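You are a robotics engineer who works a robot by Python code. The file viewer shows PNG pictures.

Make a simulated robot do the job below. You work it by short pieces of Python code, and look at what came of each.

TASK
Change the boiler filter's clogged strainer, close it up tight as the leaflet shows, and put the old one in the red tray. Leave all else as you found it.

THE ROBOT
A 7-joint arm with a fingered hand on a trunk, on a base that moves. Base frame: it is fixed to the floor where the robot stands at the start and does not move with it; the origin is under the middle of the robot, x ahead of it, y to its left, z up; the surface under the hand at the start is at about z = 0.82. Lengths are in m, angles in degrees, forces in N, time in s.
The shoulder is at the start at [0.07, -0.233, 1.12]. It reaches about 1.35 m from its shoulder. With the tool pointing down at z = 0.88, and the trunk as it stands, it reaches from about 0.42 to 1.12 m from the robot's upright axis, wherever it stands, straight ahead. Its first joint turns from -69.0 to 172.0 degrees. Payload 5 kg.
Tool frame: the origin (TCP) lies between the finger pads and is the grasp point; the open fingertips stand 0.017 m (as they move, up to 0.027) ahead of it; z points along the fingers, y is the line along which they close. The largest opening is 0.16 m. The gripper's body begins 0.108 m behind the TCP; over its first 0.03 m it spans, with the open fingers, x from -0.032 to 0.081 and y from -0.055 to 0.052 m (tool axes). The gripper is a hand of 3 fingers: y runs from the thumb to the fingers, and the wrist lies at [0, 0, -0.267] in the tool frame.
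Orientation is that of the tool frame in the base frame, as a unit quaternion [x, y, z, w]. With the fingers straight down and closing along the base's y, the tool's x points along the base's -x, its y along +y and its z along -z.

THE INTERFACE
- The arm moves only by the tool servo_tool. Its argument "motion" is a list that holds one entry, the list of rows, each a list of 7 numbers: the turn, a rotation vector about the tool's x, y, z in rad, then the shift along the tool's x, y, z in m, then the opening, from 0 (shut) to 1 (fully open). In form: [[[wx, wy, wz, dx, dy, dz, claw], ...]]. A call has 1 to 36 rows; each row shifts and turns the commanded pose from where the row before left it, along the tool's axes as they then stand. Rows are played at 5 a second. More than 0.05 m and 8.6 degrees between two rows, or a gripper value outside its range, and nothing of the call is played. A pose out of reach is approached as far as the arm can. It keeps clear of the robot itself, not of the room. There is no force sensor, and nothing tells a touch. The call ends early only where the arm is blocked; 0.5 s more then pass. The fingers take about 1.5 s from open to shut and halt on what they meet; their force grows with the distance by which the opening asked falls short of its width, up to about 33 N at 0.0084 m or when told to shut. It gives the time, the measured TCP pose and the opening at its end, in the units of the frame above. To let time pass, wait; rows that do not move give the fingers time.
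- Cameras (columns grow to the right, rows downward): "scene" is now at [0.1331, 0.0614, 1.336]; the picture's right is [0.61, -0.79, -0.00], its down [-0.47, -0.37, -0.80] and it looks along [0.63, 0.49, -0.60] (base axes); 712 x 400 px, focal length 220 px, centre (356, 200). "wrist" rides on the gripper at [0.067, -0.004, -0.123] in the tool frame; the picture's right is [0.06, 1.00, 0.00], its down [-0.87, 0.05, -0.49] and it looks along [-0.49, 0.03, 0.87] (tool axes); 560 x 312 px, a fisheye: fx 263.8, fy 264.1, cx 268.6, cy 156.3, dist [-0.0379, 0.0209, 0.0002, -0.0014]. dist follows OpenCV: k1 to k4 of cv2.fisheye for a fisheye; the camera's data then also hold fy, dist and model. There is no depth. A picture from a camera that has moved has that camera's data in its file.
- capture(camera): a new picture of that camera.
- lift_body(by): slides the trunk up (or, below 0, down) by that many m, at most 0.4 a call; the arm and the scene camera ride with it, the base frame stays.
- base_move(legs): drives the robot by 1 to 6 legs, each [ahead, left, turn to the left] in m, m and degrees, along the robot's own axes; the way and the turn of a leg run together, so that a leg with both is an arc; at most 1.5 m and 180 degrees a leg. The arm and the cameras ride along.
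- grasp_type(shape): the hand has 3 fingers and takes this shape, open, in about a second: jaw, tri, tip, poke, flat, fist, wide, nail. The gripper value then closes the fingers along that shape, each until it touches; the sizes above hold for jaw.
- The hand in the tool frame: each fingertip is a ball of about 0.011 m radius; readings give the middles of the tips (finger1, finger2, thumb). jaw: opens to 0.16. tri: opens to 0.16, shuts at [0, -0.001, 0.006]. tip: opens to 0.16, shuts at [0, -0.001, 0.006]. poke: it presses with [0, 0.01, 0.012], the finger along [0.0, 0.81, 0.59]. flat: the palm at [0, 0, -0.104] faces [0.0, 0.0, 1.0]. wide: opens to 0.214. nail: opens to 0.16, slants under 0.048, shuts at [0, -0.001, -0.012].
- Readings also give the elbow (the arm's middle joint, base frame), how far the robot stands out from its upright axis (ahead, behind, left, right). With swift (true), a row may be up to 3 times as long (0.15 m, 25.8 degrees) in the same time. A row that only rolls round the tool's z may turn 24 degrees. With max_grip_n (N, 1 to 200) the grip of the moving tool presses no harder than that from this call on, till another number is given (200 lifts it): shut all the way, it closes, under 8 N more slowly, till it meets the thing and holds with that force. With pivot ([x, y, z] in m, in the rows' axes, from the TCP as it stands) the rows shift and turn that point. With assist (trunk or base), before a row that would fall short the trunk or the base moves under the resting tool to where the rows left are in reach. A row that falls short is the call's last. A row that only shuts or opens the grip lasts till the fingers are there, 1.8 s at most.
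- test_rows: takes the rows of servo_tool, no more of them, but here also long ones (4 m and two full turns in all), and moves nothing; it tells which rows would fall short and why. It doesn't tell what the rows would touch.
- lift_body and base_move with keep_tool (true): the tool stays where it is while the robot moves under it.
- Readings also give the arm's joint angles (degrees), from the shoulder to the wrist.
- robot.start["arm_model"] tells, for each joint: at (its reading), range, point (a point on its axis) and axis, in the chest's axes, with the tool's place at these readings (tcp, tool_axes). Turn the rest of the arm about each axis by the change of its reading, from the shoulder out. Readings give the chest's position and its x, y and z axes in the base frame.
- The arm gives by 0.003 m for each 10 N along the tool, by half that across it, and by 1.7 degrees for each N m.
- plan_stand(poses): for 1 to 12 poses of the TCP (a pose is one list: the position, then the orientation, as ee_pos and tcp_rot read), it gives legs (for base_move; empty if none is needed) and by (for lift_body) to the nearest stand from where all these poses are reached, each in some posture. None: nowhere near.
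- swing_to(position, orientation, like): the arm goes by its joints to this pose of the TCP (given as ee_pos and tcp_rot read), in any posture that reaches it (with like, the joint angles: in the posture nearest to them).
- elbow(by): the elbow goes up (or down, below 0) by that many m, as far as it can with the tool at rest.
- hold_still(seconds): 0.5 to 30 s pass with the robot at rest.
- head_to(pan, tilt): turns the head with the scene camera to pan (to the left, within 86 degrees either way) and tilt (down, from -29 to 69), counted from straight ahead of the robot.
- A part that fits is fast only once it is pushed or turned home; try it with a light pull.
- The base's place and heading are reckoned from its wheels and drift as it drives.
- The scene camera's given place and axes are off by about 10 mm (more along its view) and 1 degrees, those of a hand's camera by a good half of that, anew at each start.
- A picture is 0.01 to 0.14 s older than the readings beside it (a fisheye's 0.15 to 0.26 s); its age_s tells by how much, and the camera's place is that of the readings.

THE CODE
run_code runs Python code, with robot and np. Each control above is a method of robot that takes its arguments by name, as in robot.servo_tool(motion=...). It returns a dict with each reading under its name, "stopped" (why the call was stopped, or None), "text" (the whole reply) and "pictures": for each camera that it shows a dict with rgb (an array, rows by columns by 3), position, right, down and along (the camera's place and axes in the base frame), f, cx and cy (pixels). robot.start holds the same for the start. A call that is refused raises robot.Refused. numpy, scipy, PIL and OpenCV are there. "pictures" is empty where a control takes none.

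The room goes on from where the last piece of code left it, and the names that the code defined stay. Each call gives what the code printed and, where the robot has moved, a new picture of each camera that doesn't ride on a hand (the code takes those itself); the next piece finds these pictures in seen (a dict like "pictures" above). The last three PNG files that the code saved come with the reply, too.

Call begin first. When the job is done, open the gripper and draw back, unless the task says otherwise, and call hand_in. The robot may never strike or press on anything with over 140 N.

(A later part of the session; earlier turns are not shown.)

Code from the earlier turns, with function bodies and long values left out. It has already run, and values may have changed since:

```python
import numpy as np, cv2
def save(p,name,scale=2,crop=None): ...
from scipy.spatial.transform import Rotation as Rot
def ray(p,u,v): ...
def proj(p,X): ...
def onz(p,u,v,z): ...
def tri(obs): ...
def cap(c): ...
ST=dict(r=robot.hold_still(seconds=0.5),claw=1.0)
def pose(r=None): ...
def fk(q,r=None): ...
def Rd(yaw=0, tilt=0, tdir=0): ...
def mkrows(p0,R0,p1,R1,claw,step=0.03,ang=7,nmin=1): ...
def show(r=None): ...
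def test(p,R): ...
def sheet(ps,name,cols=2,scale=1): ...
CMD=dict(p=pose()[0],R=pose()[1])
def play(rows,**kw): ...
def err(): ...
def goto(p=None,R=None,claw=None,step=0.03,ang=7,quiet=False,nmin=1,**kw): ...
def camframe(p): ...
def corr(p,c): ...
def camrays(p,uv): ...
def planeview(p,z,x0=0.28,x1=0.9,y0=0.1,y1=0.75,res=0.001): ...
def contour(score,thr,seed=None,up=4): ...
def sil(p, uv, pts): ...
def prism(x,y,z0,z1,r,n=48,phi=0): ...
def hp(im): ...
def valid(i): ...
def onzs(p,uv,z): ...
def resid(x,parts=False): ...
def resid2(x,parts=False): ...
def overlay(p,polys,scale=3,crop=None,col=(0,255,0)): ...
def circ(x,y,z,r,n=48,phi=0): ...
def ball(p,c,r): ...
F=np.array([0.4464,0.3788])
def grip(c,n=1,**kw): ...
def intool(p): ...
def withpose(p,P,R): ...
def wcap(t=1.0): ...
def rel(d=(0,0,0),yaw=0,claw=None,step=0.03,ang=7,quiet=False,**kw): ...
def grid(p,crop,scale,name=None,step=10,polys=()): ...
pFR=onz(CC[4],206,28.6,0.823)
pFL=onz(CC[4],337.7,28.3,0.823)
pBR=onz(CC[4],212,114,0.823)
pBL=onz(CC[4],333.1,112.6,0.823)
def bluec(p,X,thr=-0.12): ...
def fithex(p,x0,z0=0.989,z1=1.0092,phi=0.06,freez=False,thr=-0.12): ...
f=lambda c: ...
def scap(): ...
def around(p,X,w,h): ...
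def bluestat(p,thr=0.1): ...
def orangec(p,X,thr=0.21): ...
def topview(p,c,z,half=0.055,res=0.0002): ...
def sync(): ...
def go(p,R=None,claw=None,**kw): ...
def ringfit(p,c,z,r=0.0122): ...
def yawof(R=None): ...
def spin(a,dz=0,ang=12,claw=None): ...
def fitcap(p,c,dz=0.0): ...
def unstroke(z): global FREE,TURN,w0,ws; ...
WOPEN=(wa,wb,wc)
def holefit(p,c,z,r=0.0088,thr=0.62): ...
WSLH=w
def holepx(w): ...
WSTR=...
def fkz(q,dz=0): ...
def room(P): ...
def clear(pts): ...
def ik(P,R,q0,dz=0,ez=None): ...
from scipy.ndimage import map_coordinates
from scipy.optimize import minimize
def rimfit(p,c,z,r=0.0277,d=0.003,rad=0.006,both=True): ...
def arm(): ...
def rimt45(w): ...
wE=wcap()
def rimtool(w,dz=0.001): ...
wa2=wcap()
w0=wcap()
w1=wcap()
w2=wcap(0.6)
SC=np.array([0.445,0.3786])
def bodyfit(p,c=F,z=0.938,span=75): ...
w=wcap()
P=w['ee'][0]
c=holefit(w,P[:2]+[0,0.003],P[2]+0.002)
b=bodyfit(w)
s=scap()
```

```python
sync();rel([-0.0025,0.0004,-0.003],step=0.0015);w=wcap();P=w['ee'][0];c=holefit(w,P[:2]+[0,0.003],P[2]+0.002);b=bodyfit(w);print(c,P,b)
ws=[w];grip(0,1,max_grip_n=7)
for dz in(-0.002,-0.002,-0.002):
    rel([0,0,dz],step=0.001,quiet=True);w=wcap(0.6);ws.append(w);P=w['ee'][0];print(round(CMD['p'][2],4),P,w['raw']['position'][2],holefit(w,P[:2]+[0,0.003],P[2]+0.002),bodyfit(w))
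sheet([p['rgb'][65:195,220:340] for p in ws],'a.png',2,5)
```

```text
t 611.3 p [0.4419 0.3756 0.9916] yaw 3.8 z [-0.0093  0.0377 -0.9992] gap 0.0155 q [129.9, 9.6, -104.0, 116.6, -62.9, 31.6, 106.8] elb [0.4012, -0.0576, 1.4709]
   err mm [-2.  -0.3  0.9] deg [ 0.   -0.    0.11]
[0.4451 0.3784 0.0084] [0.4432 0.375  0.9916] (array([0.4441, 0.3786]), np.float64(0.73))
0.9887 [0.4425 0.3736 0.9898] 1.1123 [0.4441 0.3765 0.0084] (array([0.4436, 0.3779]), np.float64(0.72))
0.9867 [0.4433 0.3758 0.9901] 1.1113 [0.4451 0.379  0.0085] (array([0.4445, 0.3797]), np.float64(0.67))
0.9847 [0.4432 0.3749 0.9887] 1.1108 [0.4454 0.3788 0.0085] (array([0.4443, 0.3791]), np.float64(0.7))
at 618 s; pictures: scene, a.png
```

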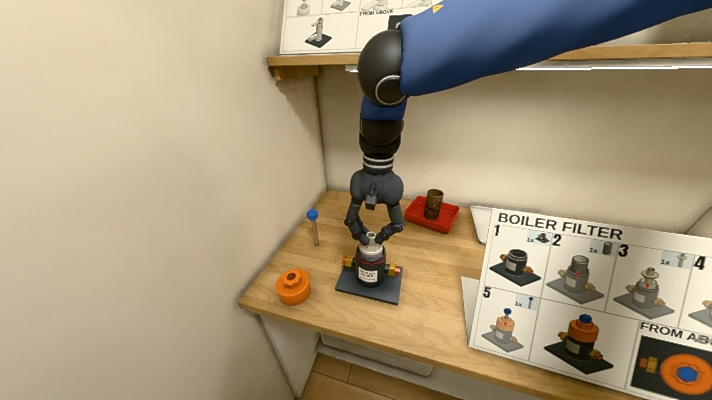

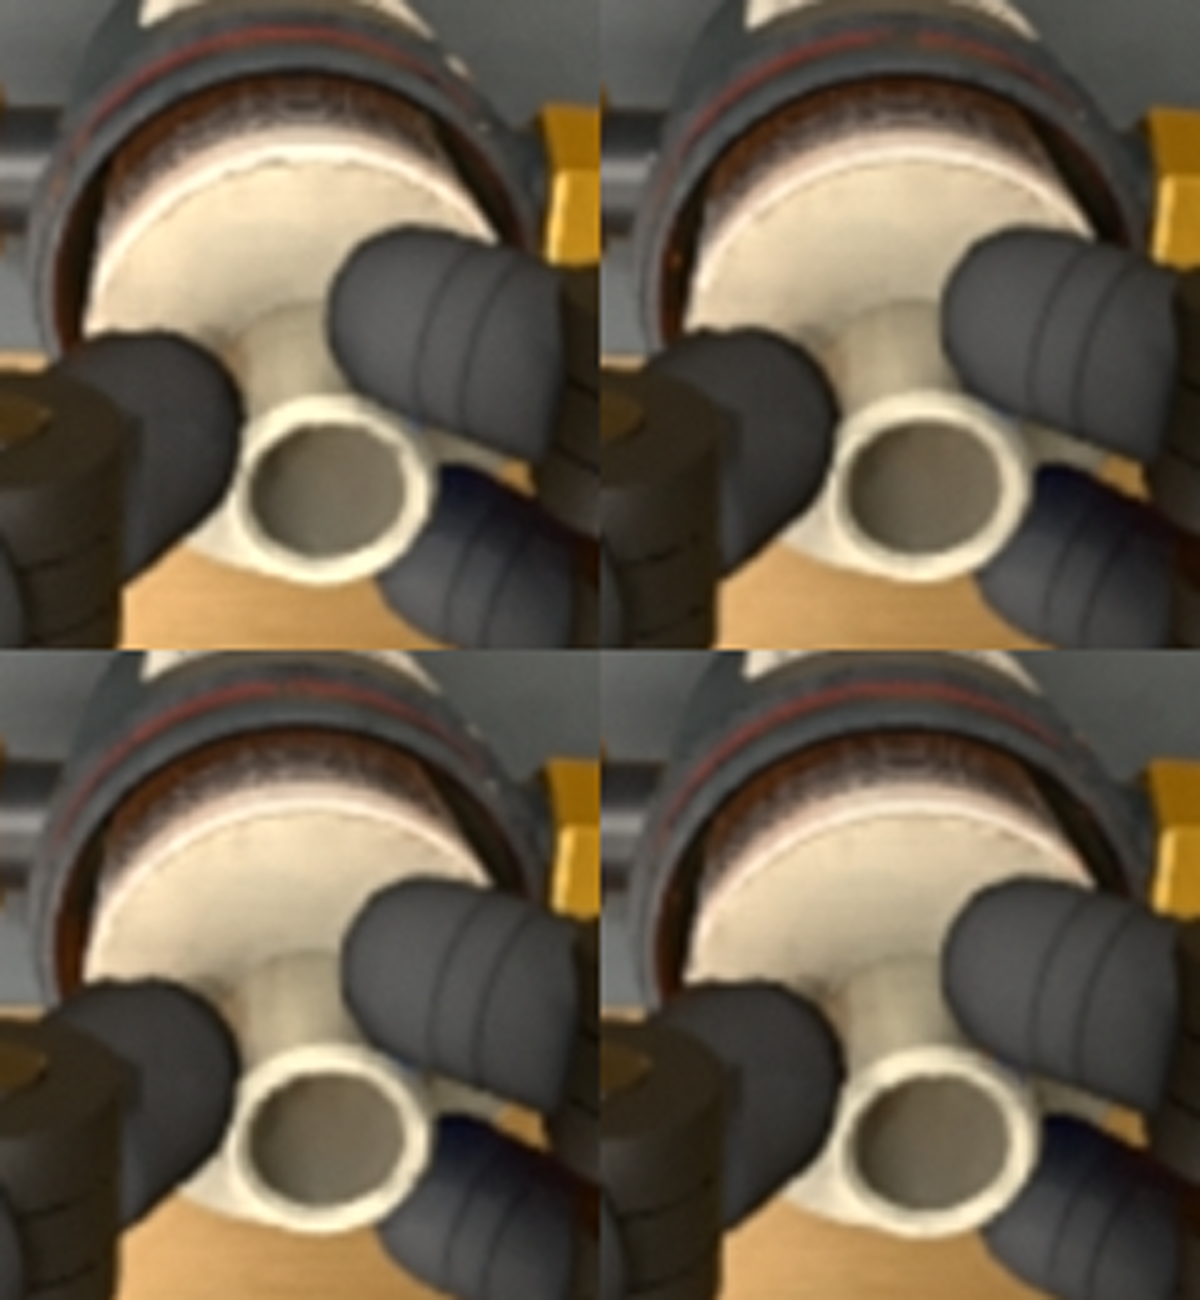

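```python
rel([0,0,0.003],quiet=True)
play([[0,0,0,0,0,0,c] for c in(0.04,0.08,0.12,0.16,0.2,0.26,0.32,0.32)]);w=wcap(0.8);print(holefit(w,F,0.988),bodyfit(w))
rel([0,0,0.04],step=0.01)
go([*F,1.04],Rd(3.7),0.6);wa3=wcap();print(holefit(wa3,F,0.988),bodyfit(wa3))
spin(90);wc3=wcap();print(holefit(wc3,F,0.988),bodyfit(wc3))
spin(-90)
go([0.35,0.375,1.04],Rd(3.7,20),0.6);go([0.35,0.375,0.97],Rd(3.7,20));wb3=wcap()
a=grid(wb3,(200,130,340,260),5,None,polys=[circ(*F,0.988,0.0117),circ(*F,0.938,0.037)])
b=grid(WOPEN[1],(200,130,340,260),5,None,polys=[circ(*F,0.988,0.0117),circ(*F,0.938,0.037)])
save(np.hstack([a,b]),'a.png',1)
sheet([p['rgb'][40:160,215:335] for p in(wa3,wc3)],'b.png',2,5)
go([0.35,0.375,1.05],Rd(3.7,20))
```

```text
[0.447  0.3796 0.0089] (array([0.4444, 0.379 ]), np.float64(0.68))
t 622.9 p [0.4439 0.3764 1.0281] yaw 3.7 z [-0.0091  0.0357 -0.9993] gap 0.0515 q [132.3, 10.1, -102.8, 115.0, -64.1, 35.2, 105.4] elb [0.3856, -0.0622, 1.4914]
   err mm [0.  0.5 0.4] deg [-0.11 -0.    0.  ]
t 623.6 p [0.4447 0.3787 1.0415] yaw 3.6 z [ 0.0019  0.0041 -1.    ] gap 0.0919 q [133.7, 8.7, -102.9, 113.5, -65.8, 36.8, 104.4] elb [0.3764, -0.0482, 1.4996]
   err mm [-1.7 -0.1  1.5] deg [ 0.23 -0.11 -0.15]
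[0.4454 0.3791 0.0088] (array([0.4434, 0.3788]), np.float64(0.63))
[0.4477 0.3782 0.0087] (array([0.447 , 0.3766]), np.float64(0.62))
t 631.1 p [0.3529 0.3719 1.0388] yaw 3.6 z [ 0.3448 -0.0017 -0.9387] gap 0.0941 q [141.5, 4.6, -94.7, 131.7, -67.1, 21.6, 126.8] elb [0.3155, -0.0064, 1.5565]
   err mm [ 2.9 -3.1 -1.2] deg [ 0.02 -0.17 -0.32]
t 632.2 p [0.3487 0.3734 0.97  ] yaw 4.1 z [ 0.343  -0.0023 -0.9393] gap 0.0941 q [137.3, 0.7, -98.2, 134.4, -65.5, 14.1, 130.8] elb [0.3498, 0.0307, 1.528]
   err mm [-1.3 -1.6  0. ] deg [-0.18 -0.06  0.11]
t 634.2 p [0.3487 0.3771 1.0501] yaw 4.2 z [ 0.3411 -0.     -0.94  ] gap 0.0941 q [142.6, 4.6, -94.3, 130.8, -66.8, 23.1, 125.8] elb [0.309, -0.0045, 1.5631]
   err mm [-1.3  2.1  0.1] deg [-0.09  0.06  0.24]
at 634 s; pictures: scene, a.png, b.png
```

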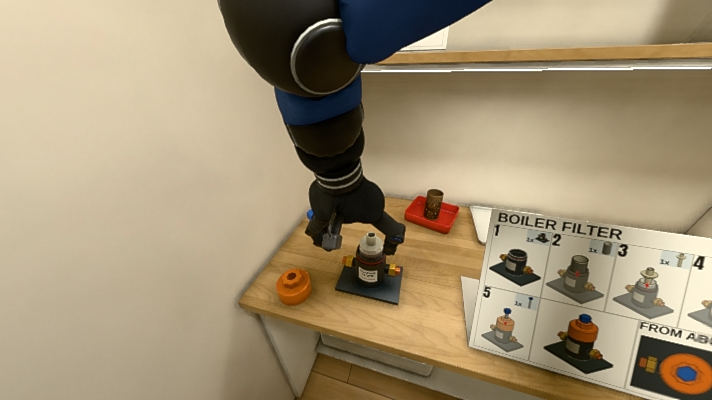

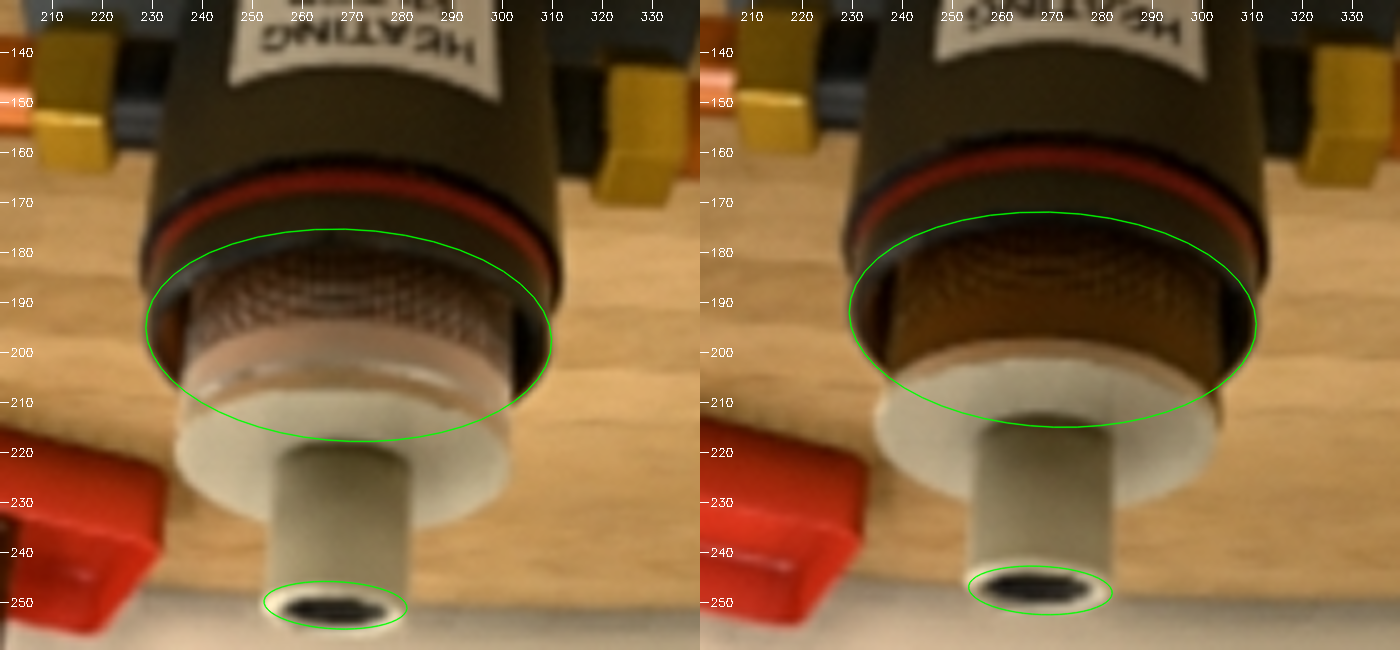

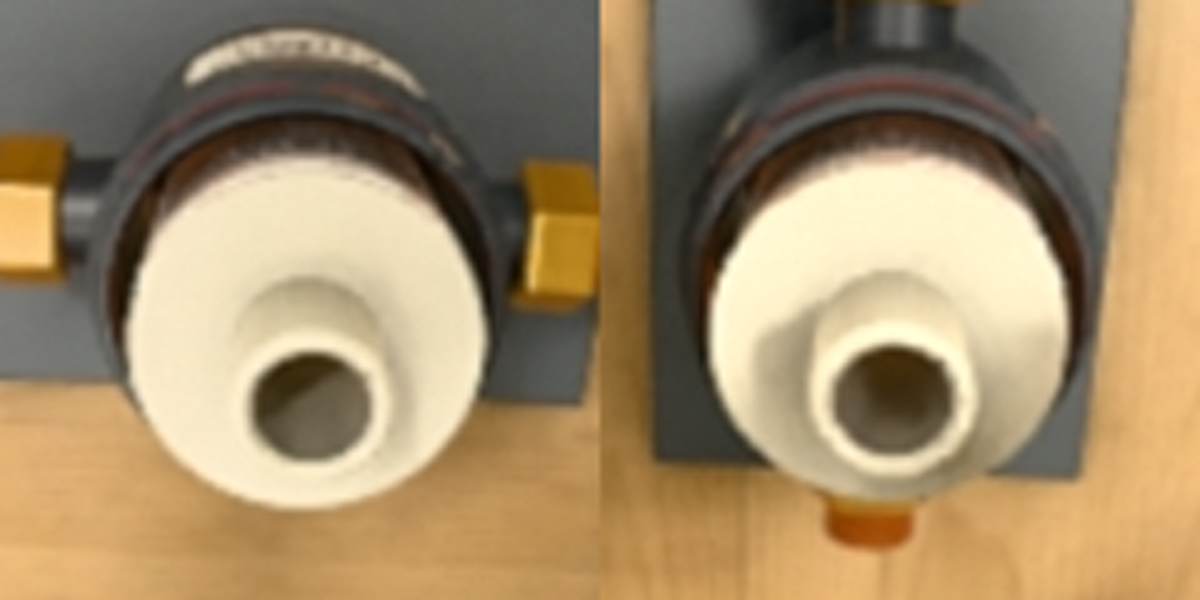

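```python
CP=np.array([0.3454,0.5629])
go([0.35,0.47,1.05],Rd(0),0.72,step=0.025)
go([*CP,1.0],Rd(0),step=0.025)
go([*CP,0.91],Rd(0),step=0.018);w=wcap();c=fitcap(w,CP,-0.1053);print(c,w['ee'][0])
sync();rel([*(c[0][:2]-w['ee'][0][:2]),0.8475-w['ee'][0][2]],step=0.012)
w0=wcap();c=fitcap(w0,CP,-0.1053);print(c,w0['ee'][0])
sync();rel([*(c[0][:2]-w0['ee'][0][:2]),0],quiet=True)
grip(0,2,max_grip_n=20);w1=wcap();print(ST['r']['fingertips'],w1['ee'][0],fitcap(w1,CP,-0.1053));ZG=w1['ee'][0][2]
sync();rel([0,0,0.02],step=0.005);w2=wcap(0.6)
sheet([p['rgb'][20:280,160:400] for p in(w0,w1,w2)],'a.png',3,2)
```

```text
t 635.4 p [0.3511 0.4725 1.0482] yaw -0.2 z [ 0.     0.002 -1.   ] gap 0.1131 q [134.6, -0.3, -94.9, 113.5, -64.5, 38.1, 120.9] elb [0.3669, 0.0422, 1.5131]
   err mm [ 1.1  2.5 -1.8] deg [ 0.11  0.   -0.23]
t 637.0 p [0.3402 0.564  0.9991] yaw -0.2 z [ 0.002  0.004 -1.   ] gap 0.1131 q [132.2, -10.5, -96.5, 105.9, -62.4, 35.1, 123.1] elb [0.374, 0.1388, 1.4846]
   err mm [-5.2  1.1 -0.9] deg [ 0.23 -0.11 -0.23]
t 639.0 p [0.3465 0.5614 0.9113] yaw 0.3 z [-0.002 -0.004 -1.   ] gap 0.1131 q [126.4, -12.8, -101.0, 107.7, -60.3, 27.7, 124.0] elb [0.4021, 0.1626, 1.433]
   err mm [ 1.1 -1.5  1.3] deg [-0.23  0.11  0.34]
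(array([ 0.3441,  0.5626, -0.105 ]), np.float64(0.29)) [0.3464 0.5615 0.9113]
t 641.7 p [0.3456 0.5623 0.847 ] yaw 0.3 z [ 0.    -0.004 -1.   ] gap 0.1131 q [122.7, -14.9, -104.8, 108.4, -57.9, 22.7, 125.2] elb [0.4204, 0.1817, 1.3993]
   err mm [ 1.5 -0.3 -0.5] deg [ 0.   -0.11  0.  ]
(array([ 0.3452,  0.5635, -0.1061]), np.float64(0.49)) [0.3456 0.5623 0.847 ]
[[0.0146, 0.0453, 0.0056], [-0.0151, 0.0466, 0.0064], [-0.0003, -0.0525, 0.0053]] [0.3463 0.5632 0.848 ] (array([ 0.3458,  0.5624, -0.1049]), np.float64(0.95))
t 647.7 p [0.3465 0.5643 0.8672] yaw 0.2 z [ 0.    -0.004 -1.   ] gap 0.0766 q [123.8, -14.3, -103.4, 108.1, -58.8, 24.2, 124.8] elb [0.4179, 0.1754, 1.4106]
   err mm [ 0.2  1.1 -0.8] deg [0. 0. 0.]
at 648 s; pictures: scene, a.png
```

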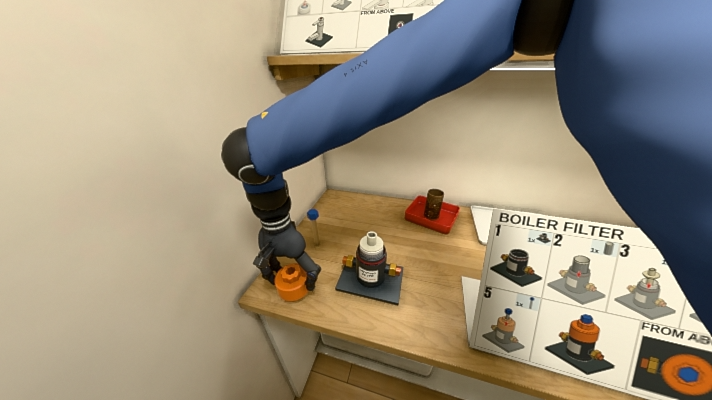

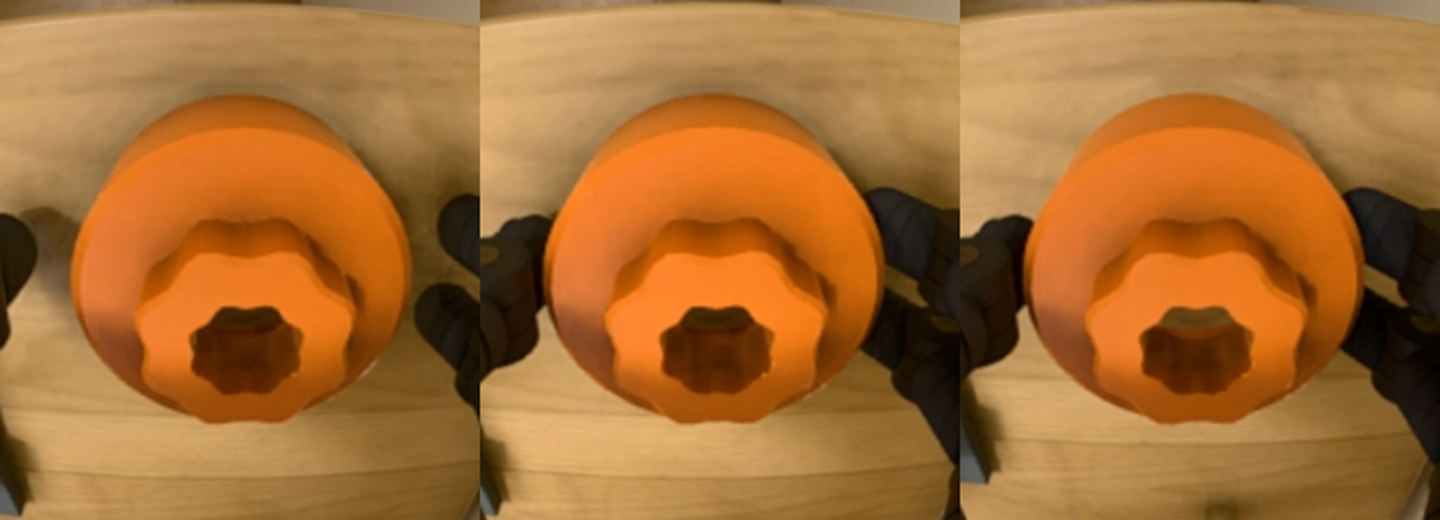

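```python
rel([0,0,0.18],step=0.02)
go([*F,1.045],Rd(0),step=0.02)
spin(190,ang=12)
go([F[0],F[1]-0.0008,1.045],Rd(190));w=wcap();P=w['ee'][0];print(fitcap(w,F,P[2]-0.9525),P)
go([F[0],F[1]-0.0008,0.987],Rd(190),step=0.008);w=wcap();P=w['ee'][0];c=fitcap(w,F,P[2]-0.9525);print(c,P)
s=scap()
grid(w,(160,0,400,260),4,'a.png',20,polys=[np.array([pFR,pFL,pBL,pBR]).repeat(1,0)[i:i+1] for i in range(4)]+[circ(*c[0][:2],P[2]+0.035,0.0125),circ(*F,0.988,0.0117)])
grid(s,around(s,[*F,0.95],40,45),10,'b.png')
```

```text
t 650.9 p [0.3478 0.5643 1.0477] yaw 0.2 z [ 0.    -0.004 -1.   ] gap 0.0765 q [135.4, -9.6, -95.2, 103.1, -64.5, 39.9, 119.6] elb [0.356, 0.1301, 1.5059]
   err mm [ 1.5  1.1 -0.3] deg [0. 0. 0.]
t 654.0 p [0.4476 0.3769 1.0468] yaw 0.5 z [ 0.    -0.004 -1.   ] gap 0.0765 q [134.8, 8.5, -103.5, 113.1, -65.5, 37.8, 107.3] elb [0.3695, -0.0461, 1.5068]
   err mm [ 1.2 -1.9  1.8] deg [-0.23  0.    0.46]
t 658.3 p [0.4459 0.3783 1.0448] yaw -170.0 z [ 0.0018  0.0022 -1.    ] gap 0.0765 q [150.4, 2.8, -122.0, 115.1, -37.8, 43.4, -74.3] elb [0.2623, 0.0058, 1.6003]
   err mm [-0.5  0.3 -0.2] deg [ 0.12 -0.1  -0.02]
(array([0.4477, 0.3793, 0.095 ]), np.float64(35.8)) [0.4456 0.3782 1.045 ]
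t 661.2 p [0.4487 0.3763 0.9871] yaw -170.0 z [ 0.0018  0.0022 -1.    ] gap 0.0765 q [146.5, 1.4, -123.4, 117.1, -36.7, 37.3, -73.1] elb [0.2953, 0.0183, 1.5777]
   err mm [ 2.3 -1.7  0.1] deg [ 0.12 -0.1  -0.02]
(array([0.4496, 0.3788, 0.0378]), np.float64(25.16)) [0.4477 0.377  0.9882]
at 662 s; pictures: scene, a.png, b.png
```

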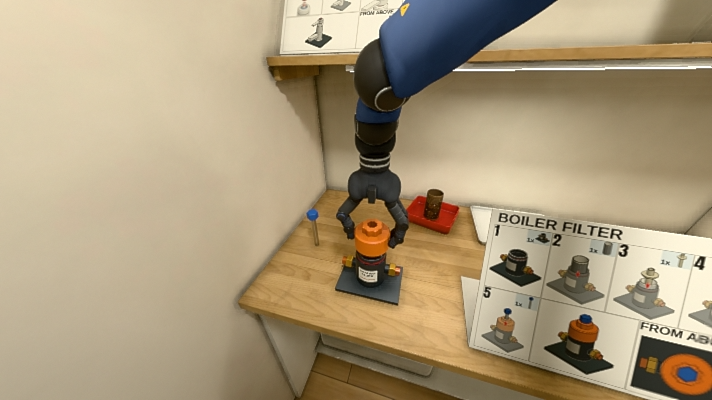

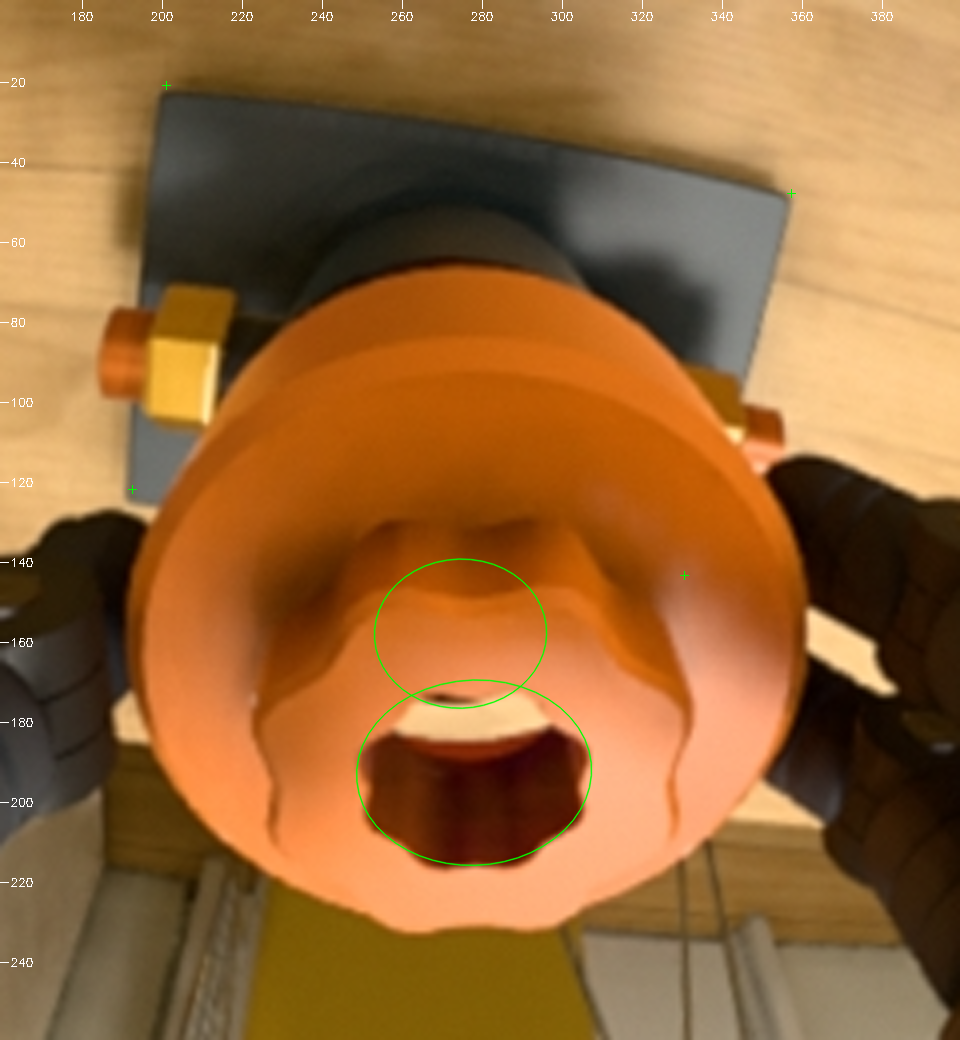

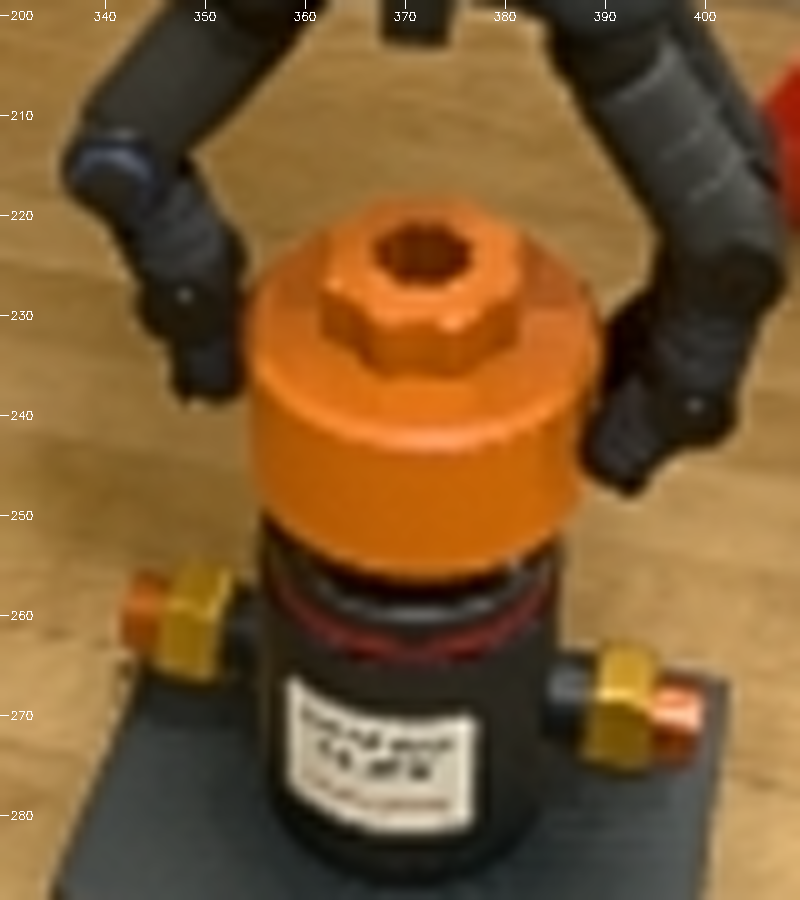

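```python
grip(0,1,max_grip_n=10)
sync();rel([-0.003,0.0012,-0.005],step=0.002,quiet=True);w=wcap();ws=[w];print(w['ee'][0],w['raw']['position'])
for dz in(-0.005,-0.004):
    rel([0,0,dz],step=0.0015,quiet=True);w=wcap(0.6);ws.append(w);print(round(CMD['p'][2],4),w['ee'][0],w['raw']['position'][2])
sheet([p['rgb'][130:240,225:335] for p in ws],'a.png',3,4.5)
```

```text
[0.4455 0.3767 0.9815] [0.51   0.3939 1.1048]
0.9782 [0.4444 0.3803 0.9791] 1.1009
0.9742 [0.4447 0.3806 0.9743] 1.0963
at 668 s; pictures: scene, a.png
```

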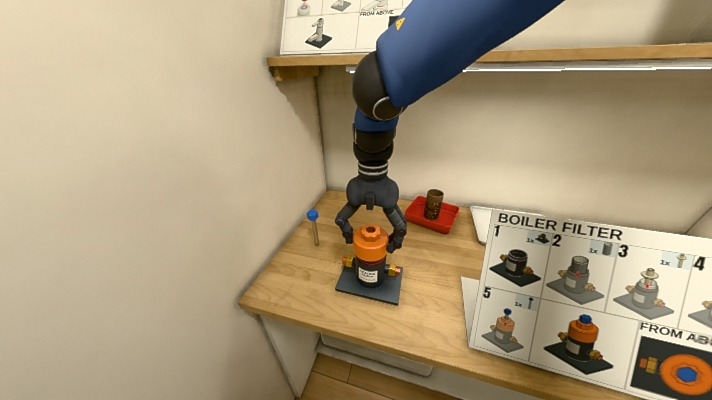

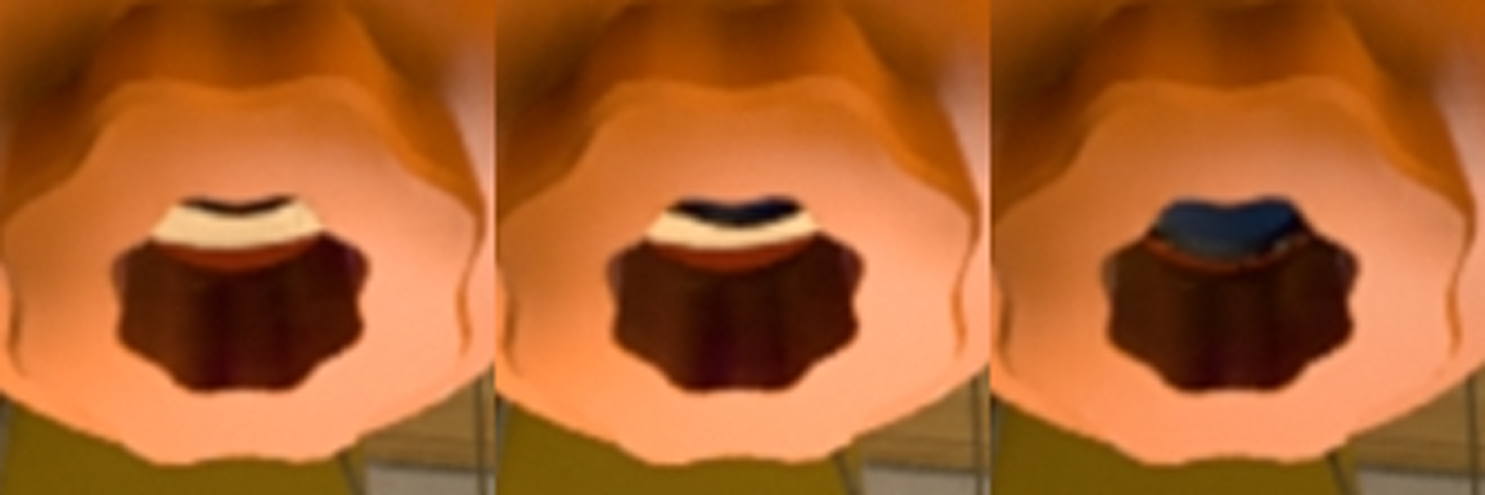

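```python
ws=[]
for dz in(-0.004,-0.004,-0.003,-0.003,-0.002):
    z0=pose()[0][2]
    rel([0,0,dz],step=0.0015,quiet=True);w=wcap(0.6);ws.append(w);print(round(CMD['p'][2],4),w['ee'][0],w['raw']['position'][2])
    if w['ee'][0][2]-CMD['p'][2]>0.0035: break
sheet([p['rgb'][130:240,225:335] for p in ws],'a.png',3,4.5)
s=scap();grid(s,around(s,[*F,0.95],40,45),10,'b.png')
```

```text
0.9702 [0.4449 0.3799 0.9699] 1.0939
0.9662 [0.4459 0.3783 0.9664] 1.0893
0.9632 [0.4467 0.3782 0.9622] 1.0863
0.9602 [0.4462 0.3784 0.9602] 1.0827
0.9582 [0.4462 0.3785 0.9598] 1.0822
at 675 s; pictures: scene, a.png, b.png
```

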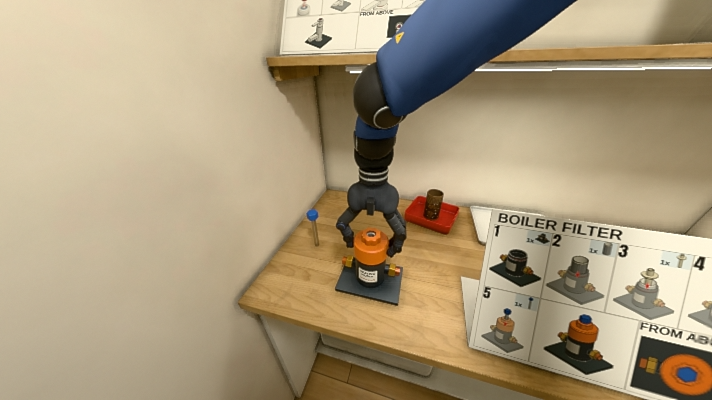

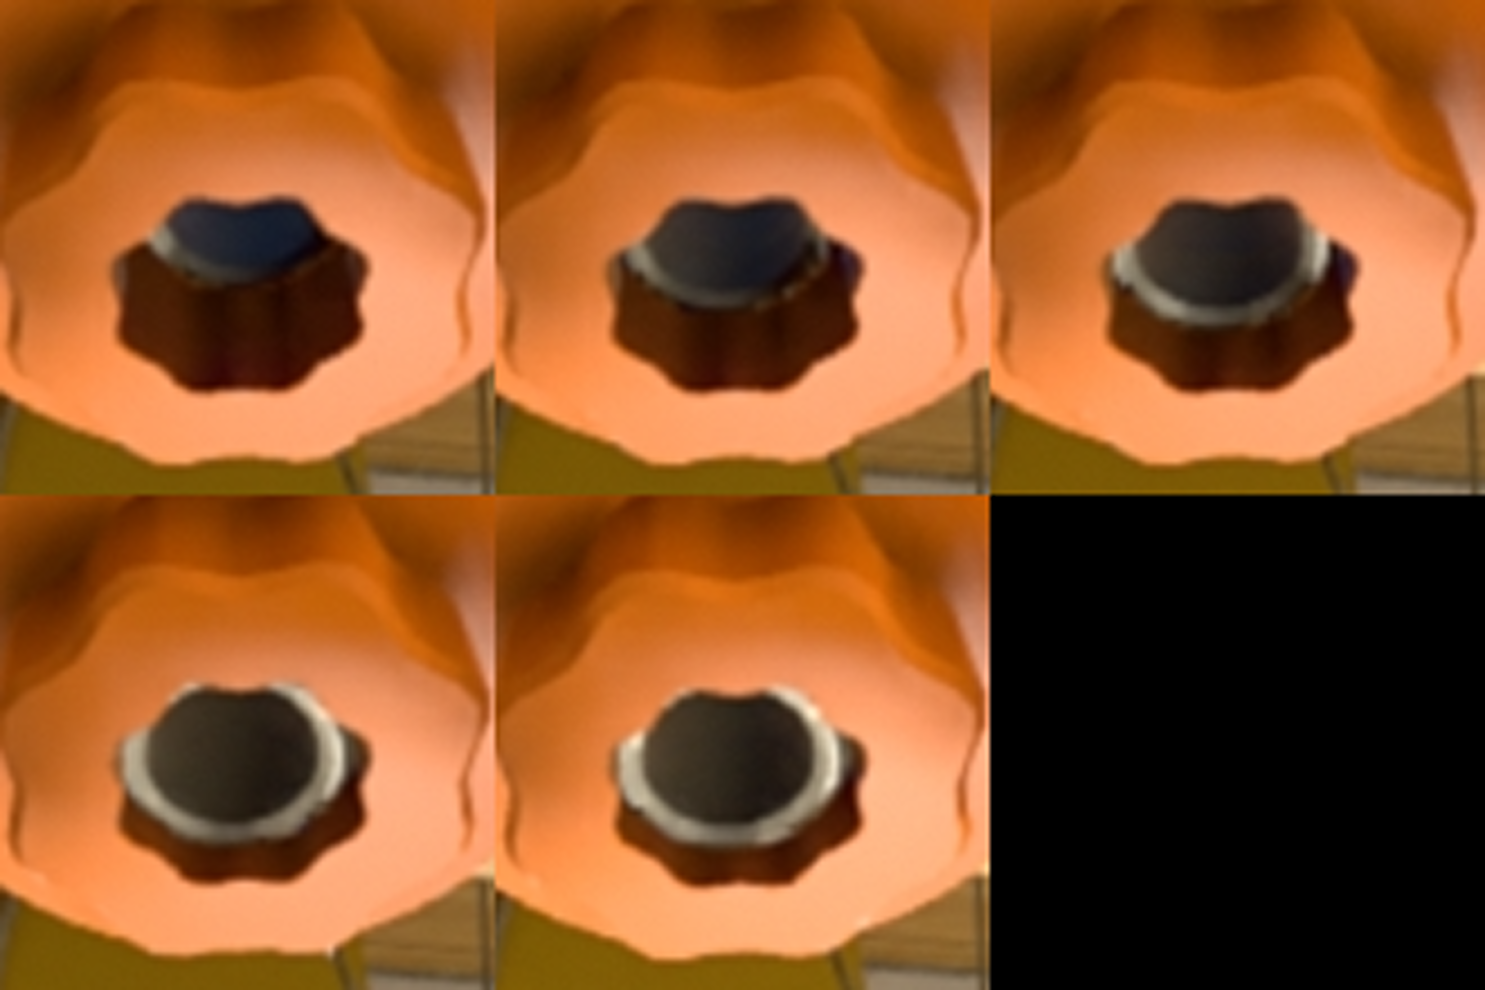

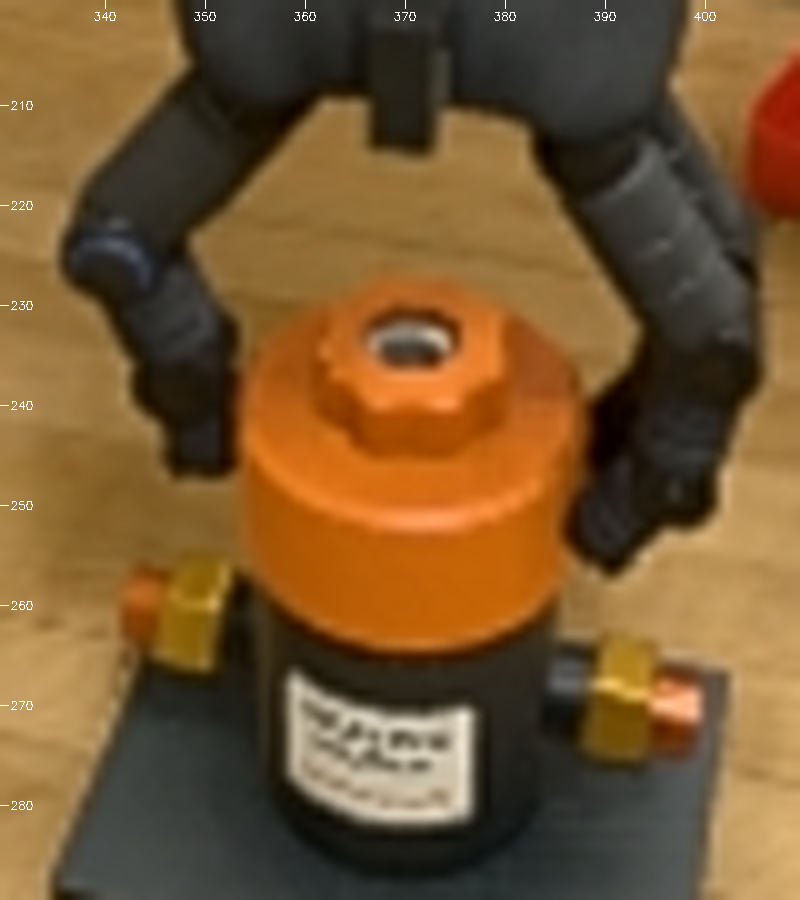

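```python
grip(0,1,max_grip_n=20);ws=[];TIN=0
for i in range(5):
    spin(-47,-0.0004,6);TIN+=47;w=wcap(0.6);ws.append(w);print(TIN,round(CMD['p'][2],4),w['ee'][0],w['raw']['position'][2],round(yawof(),1),round(yawof(CMD['R']),1))
za=w['ee'][0][2];rel([0,0,0.0045],step=0.001,quiet=True);w=wcap(0.6);ws.append(w);print('pull',za,w['ee'][0][2]);rel([0,0,-0.003],step=0.001,quiet=True)
sheet([p['rgb'][40:280,160:400] for p in ws],'a.png',3,2)
```

```text
47 0.9578 [0.4467 0.3786 0.959 ] 1.0801 143.0 143.0
94 0.9574 [0.4454 0.3785 0.9589] 1.082 96.1 96.0
141 0.957 [0.4453 0.3795 0.9585] 1.08 49.0 49.0
188 0.9566 [0.4461 0.3802 0.9574] 1.0798 1.8 2.0
235 0.9562 [0.4472 0.3805 0.9574] 1.0801 -45.4 -45.0
pull 0.9574 0.9579
at 692 s; pictures: scene, a.png
```

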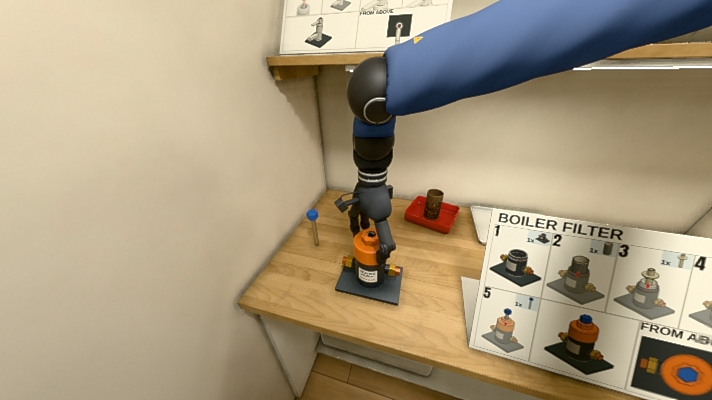

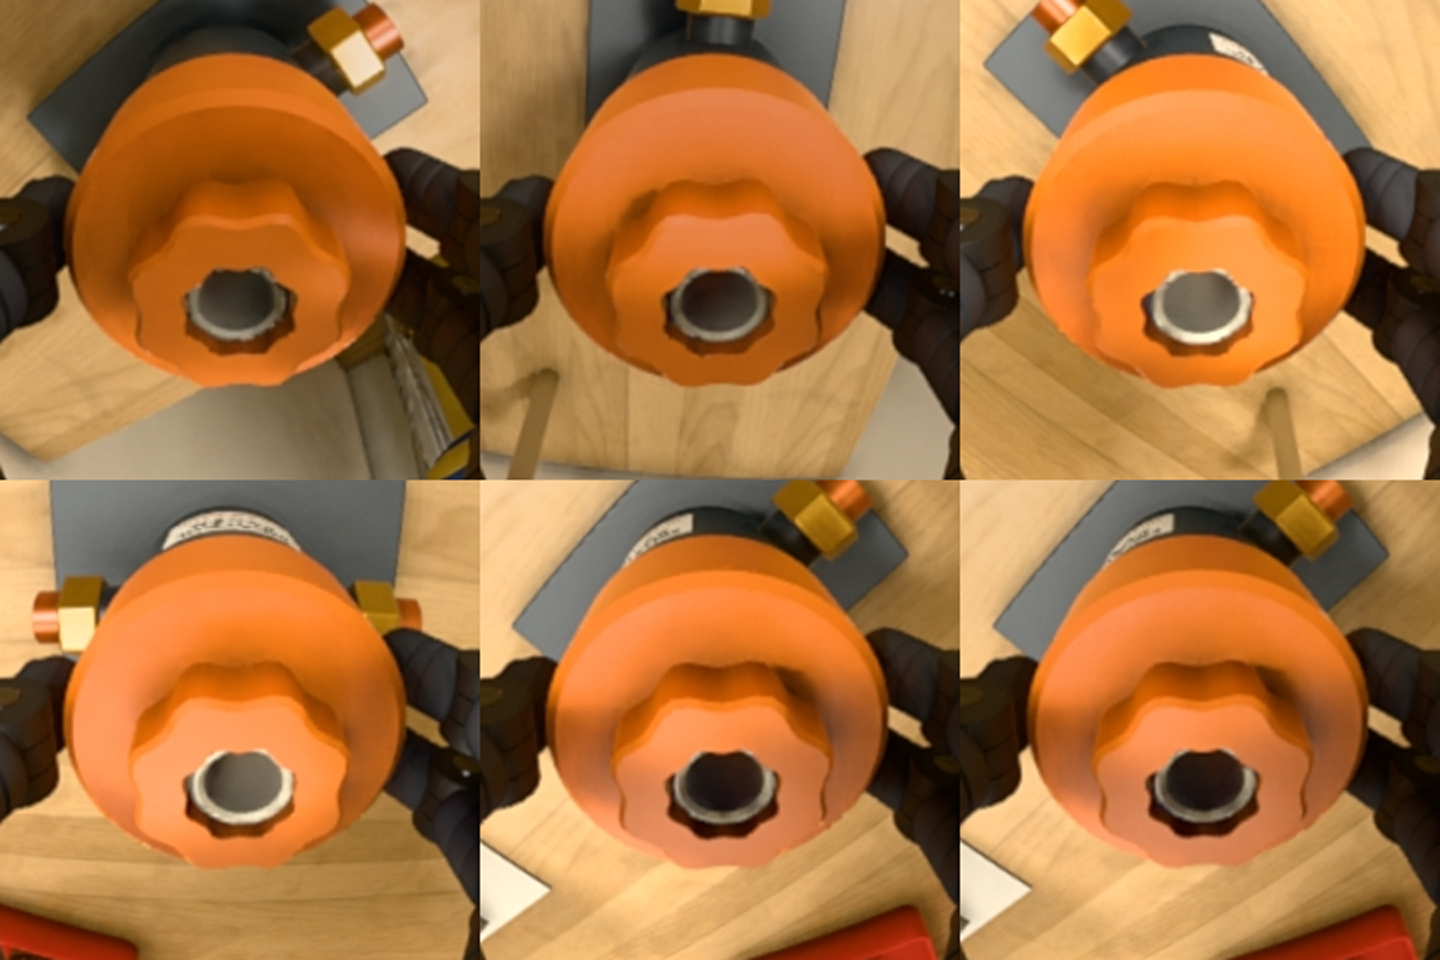

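```python
def instroke(z,steps,force=20,yaw0=180):
    global TIN,ws
    grip(0.72,1);a=(yaw0-yawof()+90)%360-90;spin(a,ang=15)
    go([*F,z],Rd(yaw0),quiet=True);w=wcap();c=ringfit(w,F,0.989);print('start',c,w['ee'][0])
    grip(0,2,max_grip_n=force);w=wcap(0.5);sync();ws=[w];y0=yawof()
    for a in steps:
        spin(-a,-0.003*a/360,6);TIN+=a;w=wcap(0.6);ws.append(w);print(TIN,round(CMD['p'][2],4),w['ee'][0],w['raw']['position'][2],round(yawof(),1),round(yawof(CMD['R']),1))
instroke(0.9565,[75,75,75]);A=ws
instroke(0.9545,[75,75,75])
sheet([p['rgb'][40:280,160:400] for p in A+ws],'a.png',4,1.6)
```

```text
start [0.4459 0.3795 0.0109] [0.4454 0.3787 0.9553]
310 0.9544 [0.4464 0.3785 0.955 ] 1.0781 105.3 105.1
385 0.9538 [0.4463 0.3788 0.9548] 1.0774 30.1 30.1
460 0.9531 [0.4457 0.3792 0.9543] 1.0757 -45.1 -44.9
start [0.4461 0.3795 0.0113] [0.4459 0.3774 0.9551]
535 0.9543 [0.4461 0.3775 0.9551] 1.0778 104.7 104.5
610 0.9537 [0.446  0.3777 0.9549] 1.078 29.9 29.5
685 0.953 [0.4463 0.3798 0.9542] 1.0776 -45.5 -45.5
at 733 s; pictures: scene, a.png
```

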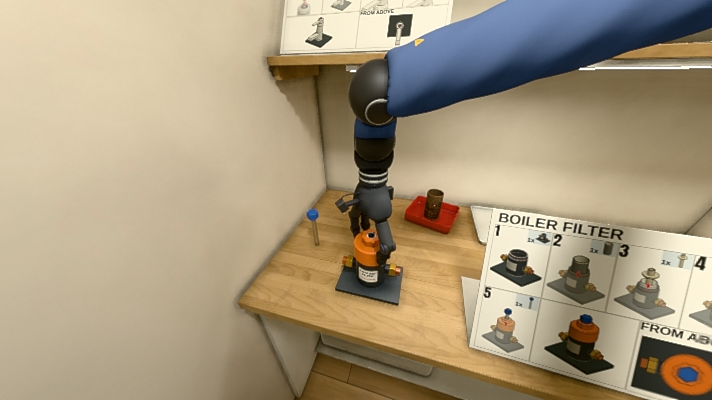

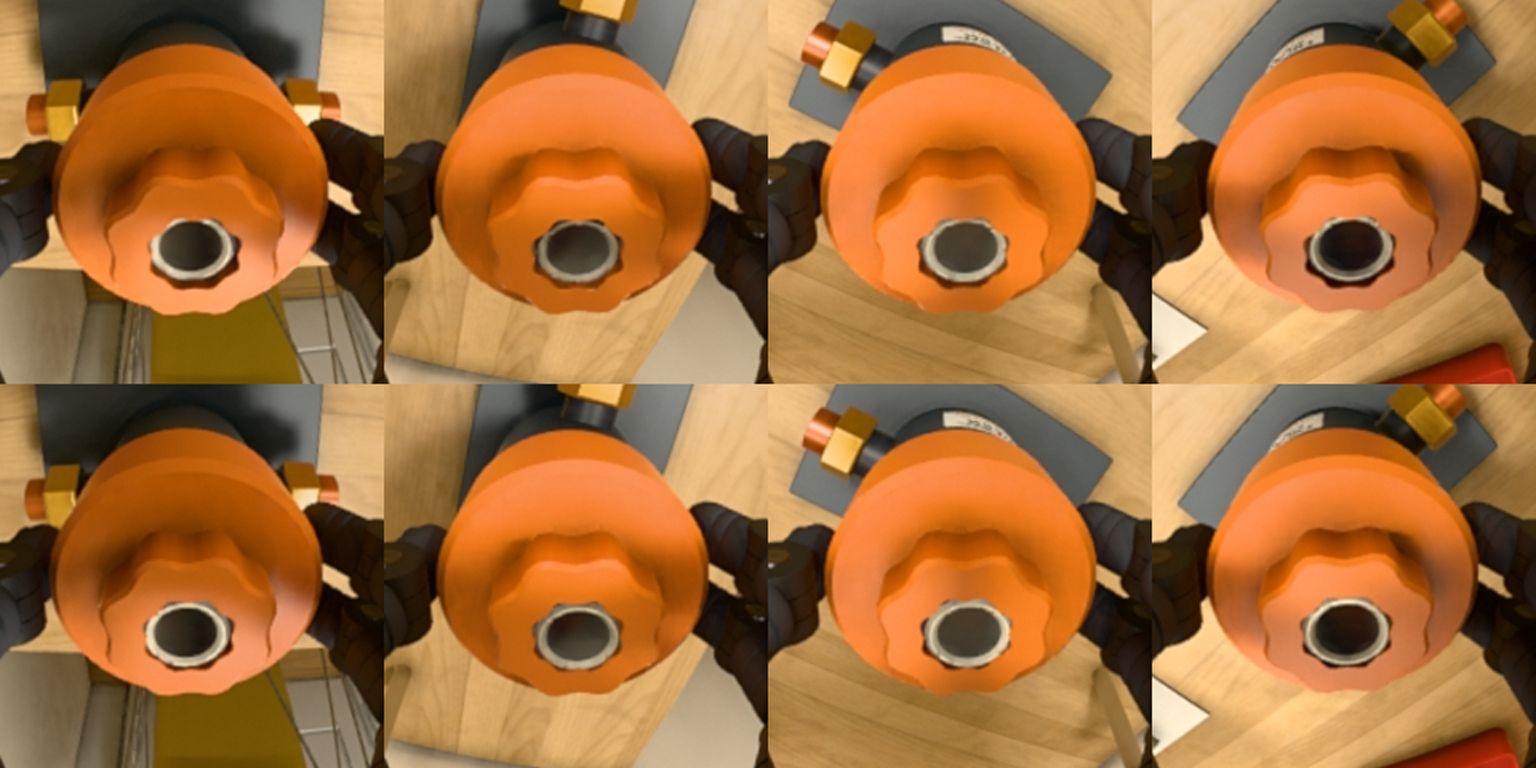

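```python
instroke(0.952,[90,60,30,15,10,10,5,5],force=30,yaw0=215)
sheet([p['rgb'][40:280,160:400] for p in ws],'a.png',3,2)
```

```text
start [0.4461 0.3801 0.0118] [0.4471 0.3798 0.9531]
775 0.9518 [0.4475 0.3782 0.9511] 1.0734 124.7 125.0
835 0.9513 [0.4466 0.377  0.9507] 1.0723 64.9 65.0
865 0.951 [0.4461 0.3771 0.9505] 1.0727 34.8 35.0
880 0.9509 [0.4455 0.3783 0.9512] 1.0721 20.1 20.0
890 0.9508 [0.4454 0.3785 0.9511] 1.0725 10.6 10.0
900 0.9507 [0.4453 0.3785 0.951 ] 1.0738 0.8 0.0
905 0.9507 [0.446  0.3787 0.951 ] 1.0725 -2.9 -5.0
910 0.9506 [0.4469 0.3781 0.95  ] 1.0731 -7.2 -10.0
at 758 s; pictures: scene, a.png
```

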